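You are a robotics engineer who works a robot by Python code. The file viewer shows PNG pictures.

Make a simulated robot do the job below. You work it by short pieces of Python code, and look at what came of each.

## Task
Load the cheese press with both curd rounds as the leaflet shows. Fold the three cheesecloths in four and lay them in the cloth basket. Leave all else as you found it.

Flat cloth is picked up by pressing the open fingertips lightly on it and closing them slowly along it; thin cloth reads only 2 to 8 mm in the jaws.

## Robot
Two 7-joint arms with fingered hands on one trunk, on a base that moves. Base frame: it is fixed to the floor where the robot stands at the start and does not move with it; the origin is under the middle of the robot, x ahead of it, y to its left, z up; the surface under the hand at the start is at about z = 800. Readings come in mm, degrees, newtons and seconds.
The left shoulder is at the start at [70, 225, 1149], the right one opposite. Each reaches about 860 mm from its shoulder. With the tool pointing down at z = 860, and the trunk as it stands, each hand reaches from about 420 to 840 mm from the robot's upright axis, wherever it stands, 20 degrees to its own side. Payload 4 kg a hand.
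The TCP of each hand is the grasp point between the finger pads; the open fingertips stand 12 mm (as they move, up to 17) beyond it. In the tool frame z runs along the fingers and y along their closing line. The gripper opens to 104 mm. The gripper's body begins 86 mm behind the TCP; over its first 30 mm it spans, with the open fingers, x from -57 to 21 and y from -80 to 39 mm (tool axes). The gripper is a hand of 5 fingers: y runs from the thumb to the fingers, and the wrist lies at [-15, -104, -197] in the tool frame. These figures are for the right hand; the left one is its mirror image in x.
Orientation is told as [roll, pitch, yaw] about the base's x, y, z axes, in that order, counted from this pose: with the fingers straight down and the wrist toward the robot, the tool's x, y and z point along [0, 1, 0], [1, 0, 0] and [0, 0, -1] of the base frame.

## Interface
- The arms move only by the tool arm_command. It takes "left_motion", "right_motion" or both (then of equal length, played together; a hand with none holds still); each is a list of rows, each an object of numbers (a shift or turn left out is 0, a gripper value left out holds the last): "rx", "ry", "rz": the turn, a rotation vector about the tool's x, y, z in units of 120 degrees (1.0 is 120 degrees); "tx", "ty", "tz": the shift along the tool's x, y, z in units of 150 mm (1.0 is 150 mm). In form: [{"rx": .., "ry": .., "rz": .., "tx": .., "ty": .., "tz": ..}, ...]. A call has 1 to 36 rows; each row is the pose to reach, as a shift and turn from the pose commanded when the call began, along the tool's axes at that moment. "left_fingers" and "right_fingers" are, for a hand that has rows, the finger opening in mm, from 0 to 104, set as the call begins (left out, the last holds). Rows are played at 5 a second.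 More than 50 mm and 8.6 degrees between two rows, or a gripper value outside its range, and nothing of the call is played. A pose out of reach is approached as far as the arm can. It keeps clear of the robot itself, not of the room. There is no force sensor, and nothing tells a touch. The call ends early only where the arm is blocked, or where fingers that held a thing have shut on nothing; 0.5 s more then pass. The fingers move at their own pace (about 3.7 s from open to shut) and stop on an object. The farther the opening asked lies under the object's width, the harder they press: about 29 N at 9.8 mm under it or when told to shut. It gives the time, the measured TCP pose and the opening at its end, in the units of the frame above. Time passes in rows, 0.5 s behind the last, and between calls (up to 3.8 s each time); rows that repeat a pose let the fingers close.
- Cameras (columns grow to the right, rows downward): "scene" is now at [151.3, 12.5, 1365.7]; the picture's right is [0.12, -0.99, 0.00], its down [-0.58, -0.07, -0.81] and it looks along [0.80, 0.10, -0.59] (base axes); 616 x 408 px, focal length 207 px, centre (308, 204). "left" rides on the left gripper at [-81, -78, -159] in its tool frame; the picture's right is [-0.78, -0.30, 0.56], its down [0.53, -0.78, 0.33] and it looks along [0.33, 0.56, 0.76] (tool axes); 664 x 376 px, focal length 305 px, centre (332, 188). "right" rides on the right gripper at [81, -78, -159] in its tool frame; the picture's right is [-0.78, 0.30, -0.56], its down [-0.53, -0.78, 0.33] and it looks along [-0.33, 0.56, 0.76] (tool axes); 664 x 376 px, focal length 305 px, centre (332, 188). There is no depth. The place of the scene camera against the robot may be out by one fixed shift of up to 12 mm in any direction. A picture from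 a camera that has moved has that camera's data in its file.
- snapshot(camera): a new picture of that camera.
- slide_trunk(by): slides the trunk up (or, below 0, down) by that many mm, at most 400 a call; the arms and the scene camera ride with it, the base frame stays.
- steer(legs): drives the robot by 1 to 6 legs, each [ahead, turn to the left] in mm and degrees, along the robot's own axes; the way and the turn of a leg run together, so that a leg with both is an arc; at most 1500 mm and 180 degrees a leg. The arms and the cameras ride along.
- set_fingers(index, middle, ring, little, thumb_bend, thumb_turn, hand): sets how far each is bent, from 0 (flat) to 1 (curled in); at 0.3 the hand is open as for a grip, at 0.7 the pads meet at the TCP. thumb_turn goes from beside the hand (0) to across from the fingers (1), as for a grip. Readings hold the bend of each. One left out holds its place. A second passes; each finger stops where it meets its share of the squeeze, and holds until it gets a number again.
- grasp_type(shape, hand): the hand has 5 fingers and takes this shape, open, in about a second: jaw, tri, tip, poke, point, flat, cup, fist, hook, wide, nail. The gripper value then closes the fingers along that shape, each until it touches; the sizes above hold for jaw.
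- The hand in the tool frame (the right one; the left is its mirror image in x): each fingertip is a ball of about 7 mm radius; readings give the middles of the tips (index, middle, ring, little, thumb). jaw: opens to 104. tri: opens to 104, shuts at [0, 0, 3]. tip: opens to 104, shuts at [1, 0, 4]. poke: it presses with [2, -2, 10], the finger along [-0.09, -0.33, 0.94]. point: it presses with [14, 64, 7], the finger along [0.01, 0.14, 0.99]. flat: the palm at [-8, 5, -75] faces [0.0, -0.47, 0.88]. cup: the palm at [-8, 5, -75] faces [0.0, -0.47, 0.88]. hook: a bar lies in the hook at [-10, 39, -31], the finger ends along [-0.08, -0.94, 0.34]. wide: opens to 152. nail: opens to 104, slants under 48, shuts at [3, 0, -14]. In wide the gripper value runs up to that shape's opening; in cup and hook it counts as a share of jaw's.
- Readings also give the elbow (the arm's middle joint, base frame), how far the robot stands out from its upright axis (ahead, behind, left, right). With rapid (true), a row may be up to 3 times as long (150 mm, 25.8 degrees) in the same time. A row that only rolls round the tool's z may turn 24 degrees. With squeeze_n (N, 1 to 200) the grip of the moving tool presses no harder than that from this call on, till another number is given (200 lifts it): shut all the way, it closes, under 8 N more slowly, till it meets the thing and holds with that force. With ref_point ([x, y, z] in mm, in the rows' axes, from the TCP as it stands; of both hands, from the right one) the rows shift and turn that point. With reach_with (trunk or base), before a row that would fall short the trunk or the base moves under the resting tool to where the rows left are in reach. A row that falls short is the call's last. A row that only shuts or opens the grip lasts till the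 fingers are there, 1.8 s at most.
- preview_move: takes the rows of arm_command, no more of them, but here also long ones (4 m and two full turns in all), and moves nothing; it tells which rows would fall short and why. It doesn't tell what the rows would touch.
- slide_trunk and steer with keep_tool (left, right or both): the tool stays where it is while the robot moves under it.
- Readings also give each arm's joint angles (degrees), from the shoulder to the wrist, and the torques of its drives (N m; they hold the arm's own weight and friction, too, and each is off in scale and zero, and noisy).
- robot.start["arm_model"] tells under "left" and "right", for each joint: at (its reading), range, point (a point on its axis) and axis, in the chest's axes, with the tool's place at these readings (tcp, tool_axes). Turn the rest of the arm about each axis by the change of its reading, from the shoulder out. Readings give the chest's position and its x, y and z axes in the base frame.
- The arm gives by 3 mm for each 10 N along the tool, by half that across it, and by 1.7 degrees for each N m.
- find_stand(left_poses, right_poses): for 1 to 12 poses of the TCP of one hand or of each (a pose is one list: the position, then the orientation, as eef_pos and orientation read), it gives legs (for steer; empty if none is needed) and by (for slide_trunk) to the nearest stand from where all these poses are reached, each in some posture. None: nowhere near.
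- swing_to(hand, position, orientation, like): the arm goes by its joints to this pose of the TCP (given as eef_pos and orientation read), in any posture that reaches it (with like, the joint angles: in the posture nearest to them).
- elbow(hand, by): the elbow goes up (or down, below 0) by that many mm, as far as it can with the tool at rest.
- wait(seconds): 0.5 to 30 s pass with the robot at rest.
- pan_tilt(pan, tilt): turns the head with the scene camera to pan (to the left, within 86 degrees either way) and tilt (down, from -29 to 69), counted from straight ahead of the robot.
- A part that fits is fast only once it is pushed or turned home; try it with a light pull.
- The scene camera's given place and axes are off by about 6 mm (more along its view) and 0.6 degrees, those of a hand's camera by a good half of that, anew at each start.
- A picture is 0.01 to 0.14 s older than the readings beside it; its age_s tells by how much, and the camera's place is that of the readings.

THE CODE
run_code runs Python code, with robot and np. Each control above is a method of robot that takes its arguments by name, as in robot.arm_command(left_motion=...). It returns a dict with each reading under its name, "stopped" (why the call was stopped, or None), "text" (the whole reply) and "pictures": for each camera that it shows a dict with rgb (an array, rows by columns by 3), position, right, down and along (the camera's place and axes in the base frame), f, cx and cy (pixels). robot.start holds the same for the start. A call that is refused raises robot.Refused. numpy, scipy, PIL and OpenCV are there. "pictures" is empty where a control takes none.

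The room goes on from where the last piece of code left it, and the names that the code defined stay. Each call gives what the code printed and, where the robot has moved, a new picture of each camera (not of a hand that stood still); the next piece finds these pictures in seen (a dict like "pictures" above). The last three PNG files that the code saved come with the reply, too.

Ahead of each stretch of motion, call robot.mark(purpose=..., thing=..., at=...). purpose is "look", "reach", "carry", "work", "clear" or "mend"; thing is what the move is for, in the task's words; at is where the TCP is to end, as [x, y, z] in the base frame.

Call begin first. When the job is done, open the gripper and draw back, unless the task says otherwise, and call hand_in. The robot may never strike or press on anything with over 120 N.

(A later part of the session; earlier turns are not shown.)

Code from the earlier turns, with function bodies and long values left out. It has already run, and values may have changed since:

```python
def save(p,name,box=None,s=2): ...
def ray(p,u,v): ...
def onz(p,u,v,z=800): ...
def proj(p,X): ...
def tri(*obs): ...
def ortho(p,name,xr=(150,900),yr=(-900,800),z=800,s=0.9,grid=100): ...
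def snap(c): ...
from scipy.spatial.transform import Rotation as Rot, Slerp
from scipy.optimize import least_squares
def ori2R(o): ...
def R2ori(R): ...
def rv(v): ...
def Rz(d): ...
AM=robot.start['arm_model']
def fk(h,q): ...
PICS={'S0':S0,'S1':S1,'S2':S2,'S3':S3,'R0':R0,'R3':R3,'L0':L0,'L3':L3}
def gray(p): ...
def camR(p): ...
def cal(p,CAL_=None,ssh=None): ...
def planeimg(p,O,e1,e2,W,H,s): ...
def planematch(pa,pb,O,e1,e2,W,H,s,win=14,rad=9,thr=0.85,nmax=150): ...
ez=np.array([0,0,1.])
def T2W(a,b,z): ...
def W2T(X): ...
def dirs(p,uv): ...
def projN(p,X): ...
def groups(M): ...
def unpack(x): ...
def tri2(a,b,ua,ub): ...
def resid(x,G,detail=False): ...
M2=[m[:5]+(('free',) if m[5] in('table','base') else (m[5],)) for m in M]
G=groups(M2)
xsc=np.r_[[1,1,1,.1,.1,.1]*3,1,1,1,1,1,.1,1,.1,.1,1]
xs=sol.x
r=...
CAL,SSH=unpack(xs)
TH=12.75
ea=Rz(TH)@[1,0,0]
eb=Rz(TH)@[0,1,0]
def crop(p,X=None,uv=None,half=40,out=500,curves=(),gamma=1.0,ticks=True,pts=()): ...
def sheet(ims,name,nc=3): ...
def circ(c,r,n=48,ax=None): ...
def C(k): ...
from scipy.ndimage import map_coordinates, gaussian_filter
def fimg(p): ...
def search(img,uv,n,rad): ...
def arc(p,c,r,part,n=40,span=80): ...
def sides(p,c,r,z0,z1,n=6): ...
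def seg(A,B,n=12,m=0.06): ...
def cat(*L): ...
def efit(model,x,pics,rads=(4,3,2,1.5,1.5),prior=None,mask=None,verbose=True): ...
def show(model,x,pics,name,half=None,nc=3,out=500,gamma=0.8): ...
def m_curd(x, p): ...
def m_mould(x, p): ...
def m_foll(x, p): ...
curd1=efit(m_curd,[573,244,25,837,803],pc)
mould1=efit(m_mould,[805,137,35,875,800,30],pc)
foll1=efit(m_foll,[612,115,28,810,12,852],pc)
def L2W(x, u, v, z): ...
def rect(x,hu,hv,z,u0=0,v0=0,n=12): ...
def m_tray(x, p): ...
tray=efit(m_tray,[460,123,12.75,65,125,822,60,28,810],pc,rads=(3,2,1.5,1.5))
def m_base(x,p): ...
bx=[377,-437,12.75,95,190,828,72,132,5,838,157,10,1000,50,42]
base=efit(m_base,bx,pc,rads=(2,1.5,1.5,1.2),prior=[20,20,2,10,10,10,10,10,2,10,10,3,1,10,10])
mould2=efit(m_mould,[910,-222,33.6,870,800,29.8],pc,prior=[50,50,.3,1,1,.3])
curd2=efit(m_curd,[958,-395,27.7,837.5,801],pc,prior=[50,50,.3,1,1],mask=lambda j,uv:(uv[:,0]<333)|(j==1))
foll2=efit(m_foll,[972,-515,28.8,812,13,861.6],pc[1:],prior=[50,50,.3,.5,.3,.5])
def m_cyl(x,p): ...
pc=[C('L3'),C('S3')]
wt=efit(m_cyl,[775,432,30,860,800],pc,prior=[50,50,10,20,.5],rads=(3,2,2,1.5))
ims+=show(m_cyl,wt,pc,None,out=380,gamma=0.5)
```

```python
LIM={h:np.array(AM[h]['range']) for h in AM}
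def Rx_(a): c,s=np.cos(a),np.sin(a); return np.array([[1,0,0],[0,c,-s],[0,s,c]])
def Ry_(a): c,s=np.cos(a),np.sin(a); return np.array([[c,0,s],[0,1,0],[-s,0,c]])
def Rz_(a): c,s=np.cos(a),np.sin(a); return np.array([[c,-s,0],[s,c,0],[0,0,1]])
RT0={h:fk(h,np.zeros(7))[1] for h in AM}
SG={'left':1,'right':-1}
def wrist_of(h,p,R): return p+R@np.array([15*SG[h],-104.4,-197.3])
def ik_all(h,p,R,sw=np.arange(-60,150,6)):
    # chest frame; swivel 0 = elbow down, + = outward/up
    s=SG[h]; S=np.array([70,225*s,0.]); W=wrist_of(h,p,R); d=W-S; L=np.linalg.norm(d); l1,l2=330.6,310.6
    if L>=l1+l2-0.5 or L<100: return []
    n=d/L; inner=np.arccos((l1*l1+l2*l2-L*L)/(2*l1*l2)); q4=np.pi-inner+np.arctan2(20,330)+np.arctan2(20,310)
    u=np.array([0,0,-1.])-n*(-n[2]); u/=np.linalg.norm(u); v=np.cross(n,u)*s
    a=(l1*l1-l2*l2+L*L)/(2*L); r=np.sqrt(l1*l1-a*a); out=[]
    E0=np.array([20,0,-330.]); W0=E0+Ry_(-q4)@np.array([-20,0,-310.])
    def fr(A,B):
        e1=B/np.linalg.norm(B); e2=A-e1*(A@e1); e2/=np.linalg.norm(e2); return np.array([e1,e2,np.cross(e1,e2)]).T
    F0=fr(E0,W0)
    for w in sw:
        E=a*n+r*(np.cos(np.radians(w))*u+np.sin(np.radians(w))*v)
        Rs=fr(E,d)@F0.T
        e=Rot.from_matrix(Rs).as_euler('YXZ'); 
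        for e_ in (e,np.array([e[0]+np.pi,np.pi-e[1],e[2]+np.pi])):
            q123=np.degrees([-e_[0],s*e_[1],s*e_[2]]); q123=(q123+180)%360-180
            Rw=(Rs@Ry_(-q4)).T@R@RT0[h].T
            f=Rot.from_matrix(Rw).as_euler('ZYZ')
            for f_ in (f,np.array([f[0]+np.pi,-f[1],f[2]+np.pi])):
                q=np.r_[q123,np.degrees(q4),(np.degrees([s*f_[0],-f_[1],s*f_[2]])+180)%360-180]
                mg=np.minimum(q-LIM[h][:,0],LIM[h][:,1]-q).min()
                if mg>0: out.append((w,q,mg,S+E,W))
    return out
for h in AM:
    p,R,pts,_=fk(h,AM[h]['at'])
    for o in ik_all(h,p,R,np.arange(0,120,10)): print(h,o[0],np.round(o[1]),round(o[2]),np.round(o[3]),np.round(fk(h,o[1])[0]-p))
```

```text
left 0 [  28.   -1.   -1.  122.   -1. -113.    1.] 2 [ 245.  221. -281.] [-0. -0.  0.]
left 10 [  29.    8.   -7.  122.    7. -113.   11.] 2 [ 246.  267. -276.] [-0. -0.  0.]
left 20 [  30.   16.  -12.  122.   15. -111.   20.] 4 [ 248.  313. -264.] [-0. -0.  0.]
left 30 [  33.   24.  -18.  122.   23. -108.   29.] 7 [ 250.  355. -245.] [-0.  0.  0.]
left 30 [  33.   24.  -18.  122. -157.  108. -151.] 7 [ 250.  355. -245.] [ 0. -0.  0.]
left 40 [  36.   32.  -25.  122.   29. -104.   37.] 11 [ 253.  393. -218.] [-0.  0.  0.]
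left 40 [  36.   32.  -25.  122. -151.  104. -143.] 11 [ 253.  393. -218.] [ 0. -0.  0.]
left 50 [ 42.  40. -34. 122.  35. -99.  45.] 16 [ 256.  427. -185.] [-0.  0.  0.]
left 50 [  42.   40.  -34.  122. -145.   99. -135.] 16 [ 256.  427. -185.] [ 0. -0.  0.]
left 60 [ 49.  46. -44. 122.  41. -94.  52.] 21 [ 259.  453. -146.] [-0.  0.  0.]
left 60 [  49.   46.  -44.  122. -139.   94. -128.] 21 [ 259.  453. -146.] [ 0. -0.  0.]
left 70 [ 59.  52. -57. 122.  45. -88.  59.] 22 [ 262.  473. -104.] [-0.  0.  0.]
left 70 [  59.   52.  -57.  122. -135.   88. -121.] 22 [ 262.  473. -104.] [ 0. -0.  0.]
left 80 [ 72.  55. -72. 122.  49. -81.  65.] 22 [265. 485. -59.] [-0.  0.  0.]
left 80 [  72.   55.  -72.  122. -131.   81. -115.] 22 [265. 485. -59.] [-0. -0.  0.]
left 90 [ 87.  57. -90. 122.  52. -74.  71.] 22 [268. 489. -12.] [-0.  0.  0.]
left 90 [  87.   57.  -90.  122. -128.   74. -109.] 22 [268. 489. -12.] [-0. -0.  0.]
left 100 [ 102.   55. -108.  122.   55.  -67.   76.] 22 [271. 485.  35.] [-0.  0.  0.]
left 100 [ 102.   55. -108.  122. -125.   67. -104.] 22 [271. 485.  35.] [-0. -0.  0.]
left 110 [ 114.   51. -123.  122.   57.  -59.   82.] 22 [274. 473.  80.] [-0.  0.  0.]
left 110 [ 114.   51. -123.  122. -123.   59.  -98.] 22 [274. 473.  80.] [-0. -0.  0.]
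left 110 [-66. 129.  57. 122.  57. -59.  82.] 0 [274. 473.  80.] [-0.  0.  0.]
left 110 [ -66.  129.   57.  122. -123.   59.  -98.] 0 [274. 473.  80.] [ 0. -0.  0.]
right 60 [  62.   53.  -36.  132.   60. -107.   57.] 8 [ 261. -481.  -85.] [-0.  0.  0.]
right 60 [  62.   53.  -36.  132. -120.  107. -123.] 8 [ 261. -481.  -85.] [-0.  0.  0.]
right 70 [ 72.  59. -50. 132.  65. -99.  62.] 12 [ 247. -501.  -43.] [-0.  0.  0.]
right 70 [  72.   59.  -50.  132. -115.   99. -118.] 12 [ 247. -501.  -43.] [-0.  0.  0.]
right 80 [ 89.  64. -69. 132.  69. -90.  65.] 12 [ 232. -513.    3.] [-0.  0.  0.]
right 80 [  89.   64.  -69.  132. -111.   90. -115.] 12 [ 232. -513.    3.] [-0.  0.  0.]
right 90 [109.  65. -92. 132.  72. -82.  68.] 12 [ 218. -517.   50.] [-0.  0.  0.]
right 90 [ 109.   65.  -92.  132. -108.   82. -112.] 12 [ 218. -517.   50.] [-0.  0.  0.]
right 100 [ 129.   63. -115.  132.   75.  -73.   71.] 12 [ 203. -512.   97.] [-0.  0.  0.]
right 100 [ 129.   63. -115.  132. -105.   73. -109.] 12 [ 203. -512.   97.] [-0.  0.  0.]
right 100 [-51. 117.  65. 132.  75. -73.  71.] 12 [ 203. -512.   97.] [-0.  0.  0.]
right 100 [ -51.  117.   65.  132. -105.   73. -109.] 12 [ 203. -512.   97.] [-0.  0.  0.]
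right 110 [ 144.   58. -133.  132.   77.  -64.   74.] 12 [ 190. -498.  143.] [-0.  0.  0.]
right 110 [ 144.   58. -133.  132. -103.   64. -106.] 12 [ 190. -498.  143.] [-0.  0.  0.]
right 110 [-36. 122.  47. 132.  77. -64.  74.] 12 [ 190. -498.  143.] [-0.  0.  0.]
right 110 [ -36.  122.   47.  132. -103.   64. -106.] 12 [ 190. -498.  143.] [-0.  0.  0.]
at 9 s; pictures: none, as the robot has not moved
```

```python
def d_leaf(X):
    A=np.array([393,805.]);B=np.array([549,1064.]);q=X[:,[0,2]]-A;t=np.clip(q@(B-A)/((B-A)@(B-A)),0,1)
    d=np.linalg.norm(q-np.outer(t,B-A),axis=1); db=np.maximum(0,np.maximum(-578-X[:,1],X[:,1]+157))
    return np.hypot(d,db)
def d_post(X):
    return np.minimum(*[np.hypot(np.hypot(X[:,0]-272.5,X[:,1]-b),np.maximum(0,X[:,2]-992))-10 for b in(-353.5,-674)])
def d_env(X): return np.stack([d_leaf(X),d_post(X),957-X[:,0],X[:,2]-800+np.maximum(0,145-X[:,0])],1)
def hand_pts(h,p,R,gap=80):
    s=-SG[h]; g=gap/2+7
    L=[([81*s,-78,-159],32),([45*s,-85,-165],15),([-15*s,-104,-197],47),([-15*s,-71,-153],42),([-15*s,-40,-110],40),([5*s,10,-85],20),([-40*s,10,-85],20),
       ([6*s,g+5,-40],11),([-45*s,g+5,-45],11),([6*s,g,3],8),([-28*s,g,0],8),([0,-g,3],8),([0,-g-3,-45],14)]
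    return np.array([p+R@np.array(l[0],float) for l in L]),np.array([l[1] for l in L])
def evalpose(h,st,pT,oriT,sw=np.arange(0,121,10),pr=True,name=''):
    a,b,hd,zc=st; Rc=Rz(hd); o=np.array([a,b,zc]); R=ori2R(oriT); p=np.array(pT,float)
    sols=[s for s in ik_all(h,Rc.T@(p-o),Rc.T@R,sw) if s[1][0]>-60 or s[1][1]<90]
    HP,hr=hand_pts(h,p,R); hc=(d_env(HP)[:,:3]-hr[:,None]).min(0)
    S=o+Rc@[70,225*SG[h],0]; res=[]
    for w,q,mg,E,W in sols:
        if (q[5]>0)!=(BR[h]>0): continue
        E=o+Rc@E;W=o+Rc@W;t=np.linspace(0,1,14)[:,None]
        c=min((d_env(S+(E-S)*t)-58).min(),(d_env(E+(W-E)*t)-47).min())
        res.append((w,q,mg,c))
    if pr:
        print(name,h,'L=%d'%np.linalg.norm(wrist_of(h,p,R)-S),'hand',np.round(hc),' | '.join('%d:m%d c%d'%(w,mg,c) for w,q,mg,c in res[::2]), np.round(res[len(res)//2][1]) if res else '')
    return res
BR={'left':-1,'right':1}
st=(0,0,-12.75,1250)
print('present stand')
for zc in (1200,1300,1420):
    st=(0,0,-12.75,zc);print(zc)
    evalpose('right',st,[474,18,825],[0,0,0],name='tray')
    evalpose('right',st,[400,-100,1060],[0,0,0],name='trayup')
    evalpose('right',st,[272,-514,853],[0,0,0],name='traydown')
    evalpose('right',st,[272,-514,1060],[0,0,0],name='trayover')
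    evalpose('right',st,[611,113,825],[0,0,25],name='curd1')
    evalpose('right',st,[272,-454,865],[0,0,-20],name='ped')
    evalpose('right',st,[272,-574,865],[0,0,-30],name='pedR')
print('S2')
for st in ((0,-760,45,1250),(0,-700,50,1250),(0,-700,65,1300),(0,-850,75,1300)):
    print(st)
    evalpose('right',st,[842,-599,825],[0,0,20],name='curd2')
    evalpose('right',st,[835,-421,855],[0,0,30],name='mould2')
    evalpose('right',st,[835,-719,845],[0,0,10],name='foll2')
    evalpose('right',st,[708,-682,815],[0,0,15],name='bar')
    evalpose('right',st,[272,-454,865],[0,0,30],name='pedL')
    evalpose('right',st,[272,-574,865],[0,0,30],name='pedR')
    evalpose('right',st,[272,-514,1020],[0,0,0],name='barover')
    evalpose('left',st,[272,-454,865],[0,0,10],name='pedL')
```

```text
present stand
1200
tray right L=459 hand [117. 314. 420.] 0:m3 c53 | 70:m7 c6 | 90:m18 c72 | 110:m18 c132 [  74.    1. -106.   96. -146.   76.  -84.]
trayup right L=307 hand [ 82. 256. 494.] 70:m4 c87 | 90:m13 c171 | 110:m13 c234 [ 105.   26.  -92.  130. -113.   86.  -87.]
traydown right L=362 hand [ 79.  72. 622.] 0:m9 c113 | 20:m20 c131 | 40:m14 c131 | 50:m0 c131 | 70:m0 c131 | 120:m16 c131 [ -24.   39.   33.  118. -122.   73.  163.]
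trayover right L=334 hand [185. 138. 622.] 120:m1 c263 [ 30. 126. -43. 124. -61.  31. 171.]
curd1 right L=608 hand [165. 424. 269.] 40:m0 c102 | 60:m3 c95 | 80:m3 c95 | 100:m2 c100 [  69.  -19.  -94.   44. -128.   47. -141.]
ped right L=283 hand [ 85.  14. 623.] 0:m3 c84 | 40:m1 c91 | 60:m9 c91 | 80:m9 c91 | 100:m6 c91 | 120:m4 c91 [ -37.   53.   23.  135. -144.   66. -146.]
pedR right L=364 hand [ 89.  20. 626.] 0:m3 c109 | 20:m0 c127 | 50:m0 c127 | 70:m18 c127 | 80:m0 c127 | 90:m5 c127 | 110:m26 c127 [ -44.   62.   34.  118. -134.   56. -146.]
1300
tray right L=506 hand [117. 314. 420.] 0:m5 c148 | 80:m4 c86 | 100:m14 c139 | 120:m10 c148 [  65.   -2. -114.   83. -154.   67.  -81.]
trayup right L=304 hand [ 82. 256. 494.] 40:m0 c19 | 60:m8 c84 | 80:m13 c177 | 100:m13 c254 | 120:m13 c274 [  76.   26.  -86.  130. -138.   95.  -93.]
traydown right L=413 hand [ 79.  72. 622.] 0:m16 c118 | 20:m26 c131 | 40:m24 c131 | 60:m13 c131 | 80:m1 c131 | 120:m21 c131 [ -23.   32.   25.  107. -126.   61.  153.]
trayover right L=332 hand [185. 138. 622.] 20:m5 c201 | 40:m2 c254 [ -12.   43.   41.  125. -116.   93.  169.]
curd1 right L=644 hand [165. 424. 269.]  
ped right L=343 hand [ 85.  14. 623.] 0:m3 c89 | 20:m5 c91 | 60:m9 c91 | 80:m5 c91 [ -31.   38.   12.  122. -154.   57. -158.]
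pedR right L=413 hand [ 89.  20. 626.] 0:m3 c117 | 20:m7 c127 | 60:m8 c127 | 80:m19 c127 | 100:m14 c127 | 120:m2 c127 [ -30.   48.   18.  107. -144.   50. -155.]
1420
tray right L=581 hand [117. 314. 420.] 0:m9 c160 | 20:m1 c160 | 100:m6 c156 | 120:m2 c159 [  52.   -9. -120.   57. -162.   51.  -78.]
trayup right L=342 hand [ 82. 256. 494.] 70:m3 c199 | 90:m10 c257 | 110:m15 c274 [  83.   21. -117.  123. -151.   77.  -74.]
traydown right L=495 hand [ 79.  72. 622.] 0:m18 c130 | 20:m28 c131 | 40:m36 c131 | 60:m28 c131 | 80:m16 c131 | 110:m4 c131 [ -18.   28.   16.   86. -124.   46.  138.]
trayover right L=367 hand [185. 138. 622.] 0:m11 c185 | 20:m22 c233 | 40:m15 c263 | 60:m5 c263 | 110:m6 c263 [ -24.   38.   32.  117. -122.   72.  161.]
curd1 right L=704 hand [165. 424. 269.]  
ped right L=435 hand [ 85.  14. 623.] 0:m6 c91 | 20:m8 c91 | 50:m0 c91 [ -22.   11.   19.  102. -156.   48.  168.]
pedR right L=491 hand [ 89.  20. 626.] 0:m6 c127 | 20:m11 c127 | 60:m3 c127 | 80:m11 c127 | 100:m0 c127 [ -19.   35.   10.   87. -149.   38. -169.]
S2
(0, -760, 45, 1250)
curd2 right L=626 hand [170. 422.  40.] 30:m3 c111 | 50:m13 c119 | 70:m19 c125 | 90:m24 c127 | 110:m27 c127 [  61.   36.  -68.   32. -124.   38. -150.]
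mould2 right L=693 hand [153. 414.  43.]  
foll2 right L=577 hand [185. 415.  52.] 30:m0 c171 | 50:m11 c175 | 70:m22 c175 | 90:m33 c175 | 110:m43 c175 [  47.   55.  -54.   59. -136.   48. -134.]
bar right L=489 hand [ 78. 286. 176.] 50:m1 c118 | 70:m9 c118 | 90:m14 c118 | 110:m18 c118 [  40.   62.  -64.   88. -149.   53. -107.]
pedL right L=397 hand [ 80.  60. 606.] 0:m15 c18 | 20:m2 c-33 | 80:m12 c68 | 100:m23 c101 | 120:m17 c122 [  66.   10. -104.  110. -151.  102.  -61.]
pedR right L=297 hand [ 80.  22. 606.] 0:m12 c34 | 20:m5 c14 | 90:m9 c35 | 110:m12 c51 [  72.   17. -120.  132. -152.  105.  -42.]
barover right L=344 hand [165. 125. 622.] 100:m1 c187 | 120:m19 c229 [ 104.    3. -106.  122.  -98.  105.  -18.]
pedL left L=346 hand [ 85.  29. 622.] 0:m22 c107 | 20:m22 c107 | 40:m22 c107 | 60:m22 c107 | 80:m22 c107 | 100:m22 c107 | 120:m12 c107 [ 39.  34. -73. 122.  22. -71.  45.]
(0, -700, 50, 1250)
curd2 right L=595 hand [170. 422.  40.] 30:m1 c108 | 50:m11 c121 | 70:m20 c129 | 90:m29 c134 | 110:m36 c134 [  46.   53.  -53.   51. -129.   41. -147.]
mould2 right L=646 hand [153. 414.  43.]  
foll2 right L=558 hand [185. 415.  52.] 30:m4 c141 | 50:m15 c171 | 70:m25 c175 | 90:m34 c175 | 110:m42 c175 [  21.   65.  -27.   66. -134.   46. -140.]
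bar right L=464 hand [ 78. 286. 176.] 40:m2 c118 | 60:m8 c118 | 80:m12 c118 | 100:m14 c118 | 120:m13 c118 [  -5.   62.  -11.   94. -151.   53. -122.]
pedL right L=331 hand [ 80.  60. 606.] 0:m13 c10 | 20:m4 c-47 | 80:m7 c47 | 100:m16 c87 | 120:m12 c130 [  64.   20. -107.  125. -154.  108.  -53.]
pedR right L=243 hand [ 80.  22. 606.] 0:m1 c32 | 20:m1 c11 | 90:m1 c37 | 110:m1 c52 [  71.   23. -130.  143. -158.  112.  -30.]
barover right L=268 hand [165. 125. 622.] 110:m6 c215 [ 114.    7. -114.  138.  -91.   96.   -4.]
pedL left L=351 hand [ 85.  29. 622.] 0:m22 c107 | 20:m23 c107 | 40:m23 c107 | 60:m23 c107 | 80:m23 c107 | 100:m23 c107 | 120:m13 c107 [ 46.  23. -86. 121.  18. -75.  55.]
(0, -700, 65, 1300)
curd2 right L=591 hand [170. 422.  40.] 40:m0 c100 | 60:m11 c114 | 80:m21 c124 | 100:m31 c129 | 120:m41 c130 [   9.   60.  -14.   53. -130.   35. -150.]
mould2 right L=624 hand [153. 414.  43.] 40:m1 c6 | 60:m8 c23 | 80:m13 c39 | 100:m18 c53 | 120:m19 c63 [  49.   49.  -54.   33. -120.   35. -158.]
foll2 right L=564 hand [185. 415.  52.] 40:m2 c151 | 50:m0 c168 | 70:m20 c175 | 90:m32 c175 | 110:m38 c175 [ -22.   59.   18.   64. -134.   40. -146.]
bar right L=474 hand [ 78. 286. 176.] 30:m1 c92 | 50:m6 c118 | 70:m8 c118 | 90:m8 c118 | 110:m5 c118 [ -37.   49.   22.   92. -155.   45. -128.]
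pedL right L=321 hand [ 80.  60. 606.] 0:m17 c-1 | 20:m8 c-28 | 80:m1 c39 | 100:m14 c99 | 120:m3 c132 [  56.   33. -111.  127. -162.  107.  -43.]
pedR right L=258 hand [ 80.  22. 606.] 0:m4 c32 | 10:m4 c25 | 20:m2 c19 | 40:m1 c16 [168. 137. 119. 140. 151. 104. -82.]
barover right L=228 hand [165. 125. 622.]  
pedL left L=424 hand [ 85.  29. 622.] 0:m18 c107 | 20:m26 c107 | 40:m31 c107 | 60:m32 c107 | 80:m29 c107 | 100:m23 c107 | 120:m12 c107 [ 47.  10. -94. 104.  20. -63.  47.]
(0, -850, 75, 1300)
curd2 right L=614 hand [170. 422.  40.] 30:m1 c112 | 50:m13 c124 | 70:m25 c131 | 90:m33 c135 | 110:m38 c135 [  23.   59.  -27.   40. -132.   36. -142.]
mould2 right L=673 hand [153. 414.  43.]  
foll2 right L=568 hand [185. 415.  52.] 40:m4 c175 | 60:m13 c175 | 80:m22 c175 | 100:m30 c175 | 120:m36 c175 [ -16.   61.   12.   62. -141.   44. -131.]
bar right L=487 hand [ 78. 286. 176.] 60:m0 c118 | 80:m4 c118 | 100:m7 c118 | 120:m7 c118 [ -30.   60.    8.   88. -158.   49. -104.]
pedL right L=402 hand [ 80.  60. 606.] 0:m18 c7 | 20:m4 c-31 | 80:m8 c83 | 100:m21 c114 | 120:m12 c129 [  55.   34.  -95.  109. -155.  100.  -54.]
pedR right L=314 hand [ 80.  22. 606.] 0:m15 c34 | 20:m8 c18 | 80:m1 c33 | 100:m13 c49 | 120:m3 c57 [  51.   42. -105.  128. -163.  108.  -41.]
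barover right L=329 hand [165. 125. 622.] 100:m3 c195 | 120:m18 c230 [ 100.   28. -118.  125. -101.  103.   -8.]
pedL left L=511 hand [ 85.  29. 622.] 0:m8 c107 | 20:m17 c107 | 40:m24 c107 | 60:m28 c107 | 80:m27 c107 | 100:m24 c107 | 120:m16 c107 [ 50.   5. -82.  81.  43. -51.  12.]
at 9 s; pictures: none, as the robot has not moved
```

```python
ST={'r':r,'n':0}
CMD={}
def sync(r,hands=('left','right')):
    ST['r']=r
    for h in hands: CMD[h]=(np.array(r[h+'_eef_pos'],float),ori2R(r[h+'_orientation']))
sync(r)
def meas(h): r=ST['r']; return np.array(r[h+'_eef_pos'],float),ori2R(r[h+'_orientation'])
def chest():
    r=ST['r']; return np.array(r['chest position']),np.array(r['chest axes']).T
def brief(r=None,hands=('left','right')):
    r=r or ST['r']
    if r['stopped']: print('STOPPED:',r['stopped'])
    extra=[l for l in r['text'].split('\n') if l.split(':')[0] not in r]
    if extra: print('NOTE',extra)
    print('t',r['time'],'chest',r['chest position'],'hd %.2f'%np.degrees(np.arctan2(r['chest axes'][0][1],r['chest axes'][0][0])))
    for h in hands:
        p,R=np.array(r[h+'_eef_pos']),ori2R(r[h+'_orientation'])
        print(h,'T',np.round(W2T(p),1),'oriT',np.round(R2ori(Rz(-TH)@R),1),'err',np.round(W2T(p-CMD[h][0]),1),'gap',r[h+'_finger_gap'],'q',np.round(r[h+'_joint angles']).astype(int),'elbT',np.round(W2T(r[h+'_elbow'])).astype(int))
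def TP(a,b,z,yaw=0,pitch=0,roll=0): return (T2W(a,b,z),Rz(TH)@ori2R([roll,pitch,yaw]))
def traj(h,wps,sm=2.0,start=None):
    # wps: (p,R[,v mm/row[,w deg/row]]) ; returns function of time (rows) and duration
    P_=[(start or CMD[h])[0]];Rs=[(start or CMD[h])[1]];T=[0.]
    for w in wps:
        v=w[2] if len(w)>2 else 44; wr=w[3] if len(w)>3 else 7.8
        d=np.linalg.norm(w[0]-P_[-1]); a=np.degrees(Rot.from_matrix(Rs[-1].T@w[1]).magnitude())
        T.append(T[-1]+max(d/v,a/wr,1e-3)); P_.append(np.array(w[0],float)); Rs.append(w[1])
    return np.array(T),np.array(P_),Rot.from_matrix(np.array(Rs))
def sample(tr,n,sm=2.0,delay=0,stretch=True):
    T,P_,Rs=tr; sl=Slerp(T,Rs); out=[]
    span=(n-sm-delay) if stretch else T[-1]
    for i in range(1,n+1):
        ts=np.clip((i-delay-np.linspace(0,sm,9))*T[-1]/span,0,T[-1])
        p=np.stack([np.interp(ts,T,P_[:,k]) for k in range(3)],1).mean(0)
        out.append((p,sl(ts).mean().as_matrix()))
    out[-1]=(P_[-1],Rs[-1].as_matrix())
    return out
def torows(h,poses):
    p0,R0=CMD[h]; rows=[]
    for p,R in poses:
        t=R0.T@(p-p0)/150; w=np.degrees(Rot.from_matrix(R0.T@R).as_rotvec())/120
        rows.append(dict(tx=float(t[0]),ty=float(t[1]),tz=float(t[2]),rx=float(w[0]),ry=float(w[1]),rz=float(w[2])))
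    return rows
def build(left=None,right=None,sm=2.0,n=None,delay={},nostretch=(),hold=0):
    trs={h:traj(h,w) for h,w in(('left',left),('right',right)) if w is not None}
    N=max(int(np.ceil(t[0][-1]+sm+delay.get(h,0)-1e-6)) for h,t in trs.items()); N=max(N,n or 0)
    out={h:sample(t,N,sm,delay.get(h,0),h not in nostretch) for h,t in trs.items()}
    return {h:v+[v[-1]]*hold for h,v in out.items()}
def play(PS,lf=None,rf=None,pr=True,**kw):
    N=len(next(iter(PS.values())))
    for i0 in range(0,N,36):
        a={h+'_motion':torows(h,v[i0:i0+36]) for h,v in PS.items()}
        if i0==0:
            if lf is not None: a['left_fingers']=float(lf)
            if rf is not None: a['right_fingers']=float(rf)
        r=robot.arm_command(**a,**kw); ST['r']=r
        bad=False
        for h,v in PS.items():
            CMD[h]=v[min(i0+36,N)-1]
            if np.linalg.norm(meas(h)[0]-CMD[h][0])>15: bad=True
        if r['stopped'] or bad:
            print('!!! stopped/short:',r['stopped']); brief(r,list(PS)); print(r['text'][:400]); sync(r,list(PS)); raise RuntimeError('move fell short')
    if pr: brief(r,list(PS))
    return r
def go(left=None,right=None,lf=None,rf=None,sm=2.0,n=None,delay={},nostretch=(),hold=0,pr=True,**kw):
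    return play(build(left,right,sm,n,delay,nostretch,hold),lf,rf,pr,**kw)
def preview(PS):
    a={h+'_motion':torows(h,v[:36]) for h,v in PS.items()}
    print(robot.preview_move(**a)['text'])
def grip(h,g,rows=1,**kw):
    return play({h:[CMD[h]]*rows},lf=g if h=='left' else None,rf=g if h=='right' else None,**kw)
def take(cam,name=None):
    p=robot.snapshot(camera=cam)['pictures'][cam]; ST['n']+=1
    p['cam']=cam; r=ST['r']; p['heading']=np.degrees(np.arctan2(r['chest axes'][0][1],r['chest axes'][0][0])); p['stand']=ST.get('stand',0)
    p['tcp']={h:meas(h) for h in AM}; p['tips']={h:np.array(r[h+'_fingertips']) for h in AM}
    PICS[name or '%s%d'%(cam[0].upper(),ST['n']+10)]=p
    return cal(p)
def campic(h,p,R):
    s=-SG[h]
    return dict(position=p+R@[81*s,-78,-159],right=R@[-0.78,0.30*s,-0.56*s],down=R@[-0.53*s,-0.78,0.33],along=R@[-0.33*s,0.56,0.76],f=305,cx=332,cy=188)
for pose in [TP(500,230,1200,-105,-15),TP(520,200,1180,-110,-25),TP(520,250,1150,-110,-25)]:
    cp=campic('left',*pose); print([np.round(proj(cp,X)) for X in ([0,0,800],[0,0,1100],[0,0,500],T2W(145,0,800))])
    evalpose('left',(0,0,-TH,1429),W2T(pose[0]),R2ori(Rz(-TH)@pose[1]))
BR['right']=-1
evalpose('right',(0,0,-TH,1429),[440,-100,1190],[0,0,0]);
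for w,q,mg,c in evalpose('right',(0,0,-TH,1429),[440,-100,1190],[0,0,0],pr=False): print(w,np.round(q),mg)
for w,q,mg,c in evalpose('right',(0,0,-TH,1300),[474,18,825],[0,0,0],pr=False): print(w,np.round(q),mg,c)
for w,q,mg,c in evalpose('right',(0,0,-TH,1300),[272,-514,853],[0,0,0],pr=False): print(w,np.round(q),mg,c)
```

```text
Traceback (most recent call last):
  File "code17", line 7, in <module>
    sync(r)
    ~~~~^^^
  File "code17", line 6, in sync
    for h in hands: CMD[h]=(np.array(r[h+'_eef_pos'],float),ori2R(r[h+'_orientation']))
                                     ~^^^^^^^^^^^^^^
IndexError: only integers, slices (`:`), ellipsis (`...`), numpy.newaxis (`None`) and integer or boolean arrays are valid indices
at 9 s; pictures: none, as the robot has not moved
```

```python
sync(robot.wait(seconds=0.5))
def meas(h): r=ST['r']; return np.array(r[h+'_eef_pos'],float),ori2R(r[h+'_orientation'])
def chest():
    r=ST['r']; return np.array(r['chest position']),np.array(r['chest axes']).T
def brief(r=None,hands=('left','right')):
    r=r or ST['r']
    if r['stopped']: print('STOPPED:',r['stopped'])
    extra=[l for l in r['text'].split('\n') if l.split(':')[0] not in r]
    if extra: print('NOTE',extra)
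    print('t',r['time'],'chest',r['chest position'],'hd %.2f'%np.degrees(np.arctan2(r['chest axes'][0][1],r['chest axes'][0][0])))
    for h in hands:
        p,R=np.array(r[h+'_eef_pos']),ori2R(r[h+'_orientation'])
        print(h,'T',np.round(W2T(p),1),'oriT',np.round(R2ori(Rz(-TH)@R),1),'err',np.round(W2T(p-CMD[h][0]),1),'gap',r[h+'_finger_gap'],'q',np.round(r[h+'_joint angles']).astype(int),'elbT',np.round(W2T(r[h+'_elbow'])).astype(int))
def TP(a,b,z,yaw=0,pitch=0,roll=0): return (T2W(a,b,z),Rz(TH)@ori2R([roll,pitch,yaw]))
def traj(h,wps,sm=2.0,start=None):
    P_=[(start or CMD[h])[0]];Rs=[(start or CMD[h])[1]];T=[0.]
    for w in wps:
        v=w[2] if len(w)>2 else 44; wr=w[3] if len(w)>3 else 7.8
        d=np.linalg.norm(w[0]-P_[-1]); a=np.degrees(Rot.from_matrix(Rs[-1].T@w[1]).magnitude())
        T.append(T[-1]+max(d/v,a/wr,1e-3)); P_.append(np.array(w[0],float)); Rs.append(w[1])
    return np.array(T),np.array(P_),Rot.from_matrix(np.array(Rs))
def sample(tr,n,sm=2.0,delay=0,stretch=True):
    T,P_,Rs=tr; sl=Slerp(T,Rs); out=[]
    span=(n-sm-delay) if stretch else T[-1]
    for i in range(1,n+1):
        ts=np.clip((i-delay-np.linspace(0,sm,9))*T[-1]/span,0,T[-1])
        p=np.stack([np.interp(ts,T,P_[:,k]) for k in range(3)],1).mean(0)
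        out.append((p,sl(ts).mean().as_matrix()))
    out[-1]=(P_[-1],Rs[-1].as_matrix())
    return out
def torows(h,poses):
    p0,R0=CMD[h]; rows=[]
    for p,R in poses:
        t=R0.T@(p-p0)/150; w=np.degrees(Rot.from_matrix(R0.T@R).as_rotvec())/120
        rows.append(dict(tx=float(t[0]),ty=float(t[1]),tz=float(t[2]),rx=float(w[0]),ry=float(w[1]),rz=float(w[2])))
    return rows
def build(left=None,right=None,sm=2.0,n=None,delay={},nostretch=(),hold=0):
    trs={h:traj(h,w) for h,w in(('left',left),('right',right)) if w is not None}
    N=max(int(np.ceil(t[0][-1]+sm+delay.get(h,0)-1e-6)) for h,t in trs.items()); N=max(N,n or 0)
    out={h:sample(t,N,sm,delay.get(h,0),h not in nostretch) for h,t in trs.items()}
    return {h:v+[v[-1]]*hold for h,v in out.items()}
def play(PS,lf=None,rf=None,pr=True,**kw):
    N=len(next(iter(PS.values())))
    for i0 in range(0,N,36):
        a={h+'_motion':torows(h,v[i0:i0+36]) for h,v in PS.items()}
        if i0==0:
            if lf is not None: a['left_fingers']=float(lf)
            if rf is not None: a['right_fingers']=float(rf)
        r=robot.arm_command(**a,**kw); ST['r']=r
        bad=False
        for h,v in PS.items():
            CMD[h]=v[min(i0+36,N)-1]
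            if np.linalg.norm(meas(h)[0]-CMD[h][0])>15: bad=True
        if r['stopped'] or bad:
            print('!!! stopped/short:',r['stopped']); brief(r,list(PS)); print(r['text'][:400]); sync(r,list(PS)); raise RuntimeError('move fell short')
    if pr: brief(r,list(PS))
    return r
def go(left=None,right=None,lf=None,rf=None,sm=2.0,n=None,delay={},nostretch=(),hold=0,pr=True,**kw):
    return play(build(left,right,sm,n,delay,nostretch,hold),lf,rf,pr,**kw)
def preview(PS):
    a={h+'_motion':torows(h,v[:36]) for h,v in PS.items()}
    print(robot.preview_move(**a)['text'])
def grip(h,g,rows=1,**kw):
    return play({h:[CMD[h]]*rows},lf=g if h=='left' else None,rf=g if h=='right' else None,**kw)
def take(cam,name=None):
    p=robot.snapshot(camera=cam)['pictures'][cam]; ST['n']+=1
    p['cam']=cam; r=ST['r']; p['heading']=np.degrees(np.arctan2(r['chest axes'][0][1],r['chest axes'][0][0])); p['stand']=ST.get('stand',0)
    p['tcp']={h:meas(h) for h in AM}; p['tips']={h:np.array(r[h+'_fingertips']) for h in AM}
    PICS[name or '%s%d'%(cam[0].upper(),ST['n']+10)]=p
    return cal(p)
def campic(h,p,R):
    s=-SG[h]
    return dict(position=p+R@[81*s,-78,-159],right=R@[-0.78,0.30*s,-0.56*s],down=R@[-0.53*s,-0.78,0.33],along=R@[-0.33*s,0.56,0.76],f=305,cx=332,cy=188)
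for pose in [TP(500,230,1200,-105,-15),TP(520,200,1180,-110,-25),TP(520,250,1150,-110,-25)]:
    cp=campic('left',*pose); print([np.round(proj(cp,X)) for X in ([0,0,800],[0,0,1100],[0,0,500],T2W(145,0,800))])
    evalpose('left',(0,0,-TH,1429),W2T(pose[0]),R2ori(Rz(-TH)@pose[1]))
BR['right']=-1
for w,q,mg,c in evalpose('right',(0,0,-TH,1429),[440,-100,1190],[0,0,0],pr=False): print(w,np.round(q),mg)
for w,q,mg,c in evalpose('right',(0,0,-TH,1300),[474,18,825],[0,0,0],pr=False): print(w,np.round(q),mg,c)
for w,q,mg,c in evalpose('right',(0,0,-TH,1300),[272,-514,853],[0,0,0],pr=False): print(w,np.round(q),mg,c)
```

```text
[array([627.,  67.]), array([ 615., -119.]), array([633., 163.]), array([562., 125.])]
 left L=471 hand [361. 601. 356.] 40:m5 c356 | 60:m19 c356 | 80:m32 c356 | 100:m19 c356 | 120:m0 c356 [ 41.  73. -40.  92. 129. -83. -82.]
[array([655.,  97.]), array([618., -81.]), array([676., 203.]), array([593., 156.])]
 left L=515 hand [329. 580. 315.] 40:m6 c315 | 60:m18 c315 | 80:m27 c315 | 100:m11 c315 [ 48.  65. -51.  80. 136. -86. -92.]
[array([618.,  82.]), array([573., -87.]), array([646., 186.]), array([560., 138.])]
 left L=540 hand [365. 615. 315.] 40:m1 c315 | 60:m12 c315 | 80:m22 c315 | 100:m13 c315 [ 42.  65. -45.  72. 134. -93. -99.]
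0 [  21.  -13.  -31.  123.  -13. -112.   12.] 3.3105615093641916
10 [  26.   -6.  -35.  123.   -5. -113.   21.] 1.8598968599703625
20 [  31.    1.  -40.  123.    3. -113.   31.] 1.6820977752664703
30 [  37.    7.  -46.  123.   11. -112.   41.] 2.7874424889893987
40 [  43.   12.  -52.  123.   19. -110.   50.] 5.113677696935795
50 [  50.   17.  -60.  123.   26. -106.   59.] 8.541678310870452
60 [  59.   21.  -67.  123.   32. -102.   67.] 12.921077246980161
70 [ 67.  24. -76. 123.  38. -97.  75.] 18.094711229839646
80 [ 77.  25. -85. 123.  43. -91.  82.] 21.104646473719995
90 [ 86.  25. -94. 123.  47. -85.  88.] 21.104646473719995
100 [  95.   24. -103.  123.   50.  -78.   94.] 21.104646473719995
110 [ 104.   21. -112.  123.   53.  -71.  100.] 21.104646473719995
120 [ 112.   18. -120.  123.   55.  -64.  106.] 21.104646473719995
0 [ 12. -12. -46.  83. -21. -69.  36.] 10.74844984359973 148.03578398800096
10 [ 17.  -8. -52.  83. -16. -71.  43.] 14.952124691232086 140.29158931546925
20 [ 22.  -4. -60.  83. -11. -73.  50.] 18.538949982312033 107.0874745838041
30 [ 28.  -2. -67.  83.  -6. -74.  57.] 21.427766639680527 76.61130296874381
40 [ 34.   1. -75.  83.  -0. -74.  64.] 23.544450107397978 52.215821729573676
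50 [ 40.   2. -82.  83.   5. -74.  71.] 24.82889225389374 39.09887912656468
60 [ 46.   2. -90.  83.  10. -73.  78.] 25.24193740603215 41.80894292648247
70 [ 53.   2. -98.  83.  16. -71.  85.] 24.770532421506516 59.269339841817214
80 [  59.    0. -106.   83.   21.  -69.   92.] 23.429556212985005 86.1519919709084
90 [  65.   -2. -114.   83.   26.  -67.   99.] 21.259738839791083 117.80686170319723
100 [  71.   -5. -121.   83.   30.  -63.  105.] 18.322339331733218 139.58635530051262
110 [  76.   -8. -128.   83.   34.  -60.  112.] 14.692155026670548 143.4975359501016
120 [  81.  -13. -135.   83.   38.  -56.  118.] 10.45058958319757 148.73016357031173
0 [  1.   1.  50. 107.  32. -90. -58.] 24.26206355136344 118.2037656143541
10 [ -5.   7.  44. 107.  38. -85. -51.] 29.5373641238574 131.22300603273754
20 [-10.  12.  39. 107.  43. -80. -45.] 35.306933391114185 131.22300603273754
30 [-15.  19.  34. 107.  47. -74. -39.] 37.104735891257874 131.22300603273754
40 [-19.  25.  29. 107.  51. -68. -33.] 37.104735891257874 131.22300603273752
50 [-23.  32.  25. 107.  54. -61. -27.] 37.104735891257874 131.22300603273754
60 [-27.  39.  21. 107.  57. -54. -22.] 37.104735891257874 131.22300603273752
70 [-31.  47.  17. 107.  59. -47. -16.] 35.451838330349005 131.22300603273754
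80 [-34.  54.  13. 107.  60. -40. -10.] 32.2173516892106 131.22300603273754
90 [-37.  62.  10. 107.  60. -33.  -3.] 29.268707349992297 131.22300603273754
100 [-39.  70.   6. 107.  58. -26.   6.] 26.73044448209771 131.22300603273754
110 [-41.  77.   1. 107.  52. -19.  18.] 25.125374967488312 131.22300603273754
120 [-37.  85.  -9. 107.  38. -13.  39.] 28.537710085659313 131.22300603273754
at 9 s; pictures: scene
```

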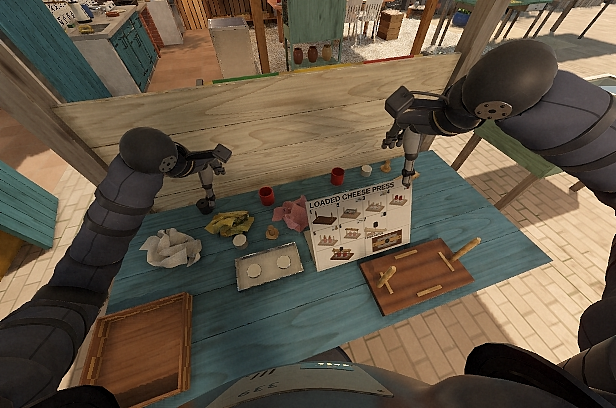

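```python
pose=TP(490,270,1190,-112,-12)
cp=campic('left',*pose); print([np.round(proj(cp,X)) for X in ([0,0,800],[0,0,1100],[0,0,500],T2W(145,0,800))])
PS=build(left=[pose]); preview(PS)
robot.mark(purpose="look", thing="gap between robot and table, on the way to the curd round", at=pose[0].tolist())
play(PS)
L=take('left','L4'); save(L,'a.png',s=2.2)
```

```text
[array([546.,  59.]), array([511., -98.]), array([565., 143.]), array([498., 113.])]
every row is in reach
left fingertips at the last pose, as now bent (base frame): [[403.0, 316.0, 1199.0], [419.0, 312.0, 1198.0], [436.0, 309.0, 1203.0], [452.0, 313.0, 1221.0], [427.0, 428.0, 1176.0]]
t 12.8 chest [0.2, -0.0, 1429.6] hd 0.00
left T [ 489.1  269.8 1190.2] oriT [  -0.1  -12.1 -112. ] err [-0.9 -0.2  0.2] gap 103.7 q [  24   62  -10   89  114 -104  -82] elbT [ 263  468 1291]
at 13 s; pictures: scene, left, a.png
```

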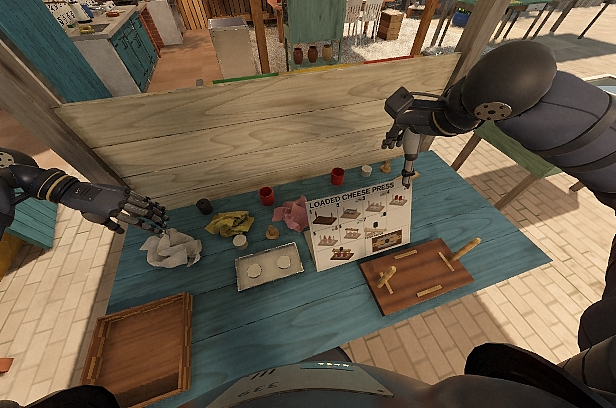

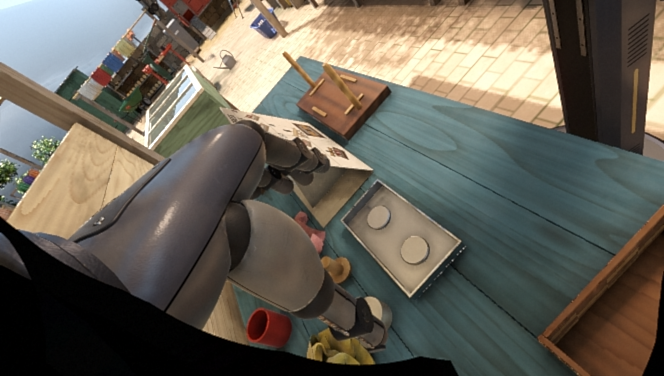

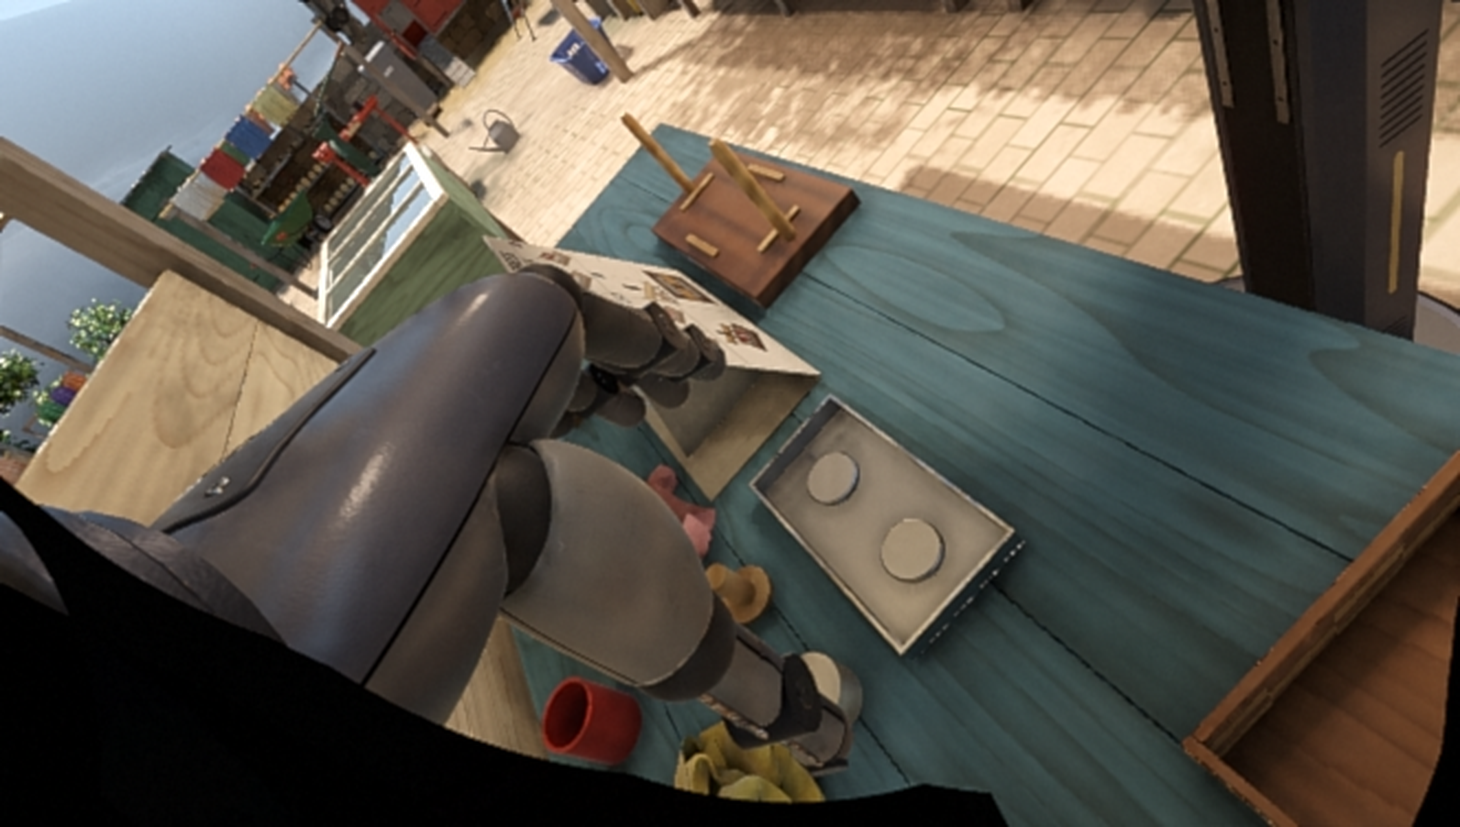

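```python
def bearing(p,u,v):
    o,d=ray(p,u,v); return o[:2],d[:2]/np.linalg.norm(d[:2])
for nm,pp in dict(FR=[(1198,10),(1244,285)],FL=[(1293,10),(1314,305)],BL=[(1440,10),(1416,330)]).items():
    for u,v in pp:
        o,d=bearing(L,u/2.2,v/2.2); print(nm,[(y,int(o[0]+d[0]*(y-o[1])/d[1])) for y in ((-60,-80,-100,-120) if nm=='FR' else (60,80,100,120))])
PLANES={'free':(T2W(930,620,810),-eb,-ea,1100,520,0.65),
 'wall':(T2W(957,560,1330),-eb,-ez,800,270,0.5),
 'leaf':(T2W(549,-130,1064)+20*(T2W(549,0,1064)-T2W(394,0,807))/300,-eb,-(T2W(549,0,1064)-T2W(394,0,807))/np.linalg.norm(T2W(549,0,1064)-T2W(394,0,807)),470,350,1.0),
 'free2':(T2W(400,-290,832),-eb,-ea,460,260,1.0)}
# hand mask from start pictures (robot's own hand in its camera)
def addpic(k,others,planes=PLANES):
    global M2
    for o in others:
        n=[]
        for pn,pl in planes.items():
            a,b=C(k),C(o); m=planematch(a,b,*pl,rad=7)
            M2+=[(k,o,u,v,X,pn) for u,v,X in m]; n.append(len(m))
        print(k,o,n,end='; ')
addpic('L4',['S0','S1','S2','S3','L0','L3','R3'])
def recal():
    global xs,CAL,SSH,G
    G=groups(M2)
    sol=least_squares(resid,xs,args=(G,),x_scale=xsc,max_nfev=30); xs=sol.x; CAL,SSH=unpack(xs)
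    print();print(xs[:6],xs[6:12],xs[12:18],xs[18:21],xs[21:],sep='\n')
recal()
pc=[C('L4')]
t4=efit(m_tray,tray,pc,rads=(3,2,1.5,1.5),prior=[20,20,5,.2,.2,.2,.2,.5,.3])
b4=efit(m_base,base,pc,rads=(2,1.5,1.5,1.2),prior=[20,20,2]+[.2]*12)
sheet(show(m_tray,tray,pc,None,out=700)+show(m_base,base,pc,None,out=700),'a.png',2)
```

```text
FR [(-60, -62), (-80, -78), (-100, -93), (-120, -108)]
FR [(-60, -58), (-80, -74), (-100, -89), (-120, -104)]
FL [(60, -40), (80, -22), (100, -3), (120, 14)]
FL [(60, -39), (80, -20), (100, -2), (120, 16)]
BL [(60, -162), (80, -138), (100, -114), (120, -89)]
BL [(60, -166), (80, -141), (100, -117), (120, -93)]
L4 S0 [3, 1, 1, 3]; L4 S1 [3, 0, 1, 2]; L4 S2 [6, 0, 0, 2]; L4 S3 [4, 1, 0, 2]; L4 L0 [2, 0, 0, 0]; L4 L3 [7, 0, 0, 0]; L4 R3 [1, 2, 0, 0]; 
[ 3.76  0.83 -1.3  -0.09 -0.34  0.04]
[-2.82  3.43 -2.88 -0.18  0.48 -0.29]
[ 2.19  4.84 -1.19 -0.33  0.05  0.26]
[-1.96  0.09 -5.29]
[808.   828.    12.79 953.35  12.76  29.9  467.42]
[454.1 121.5  12.7  66.5 124.4 821.9  60.   26.2 812.4] n 118 medres 0.09
[ 377.8 -435.1   12.8   96.6  189.1  832.6   72.8  132.6    0.   837.3
  161.2    6.3 1000.    49.6   32.3] n 214 medres 0.21
at 13 s; pictures: a.png
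```

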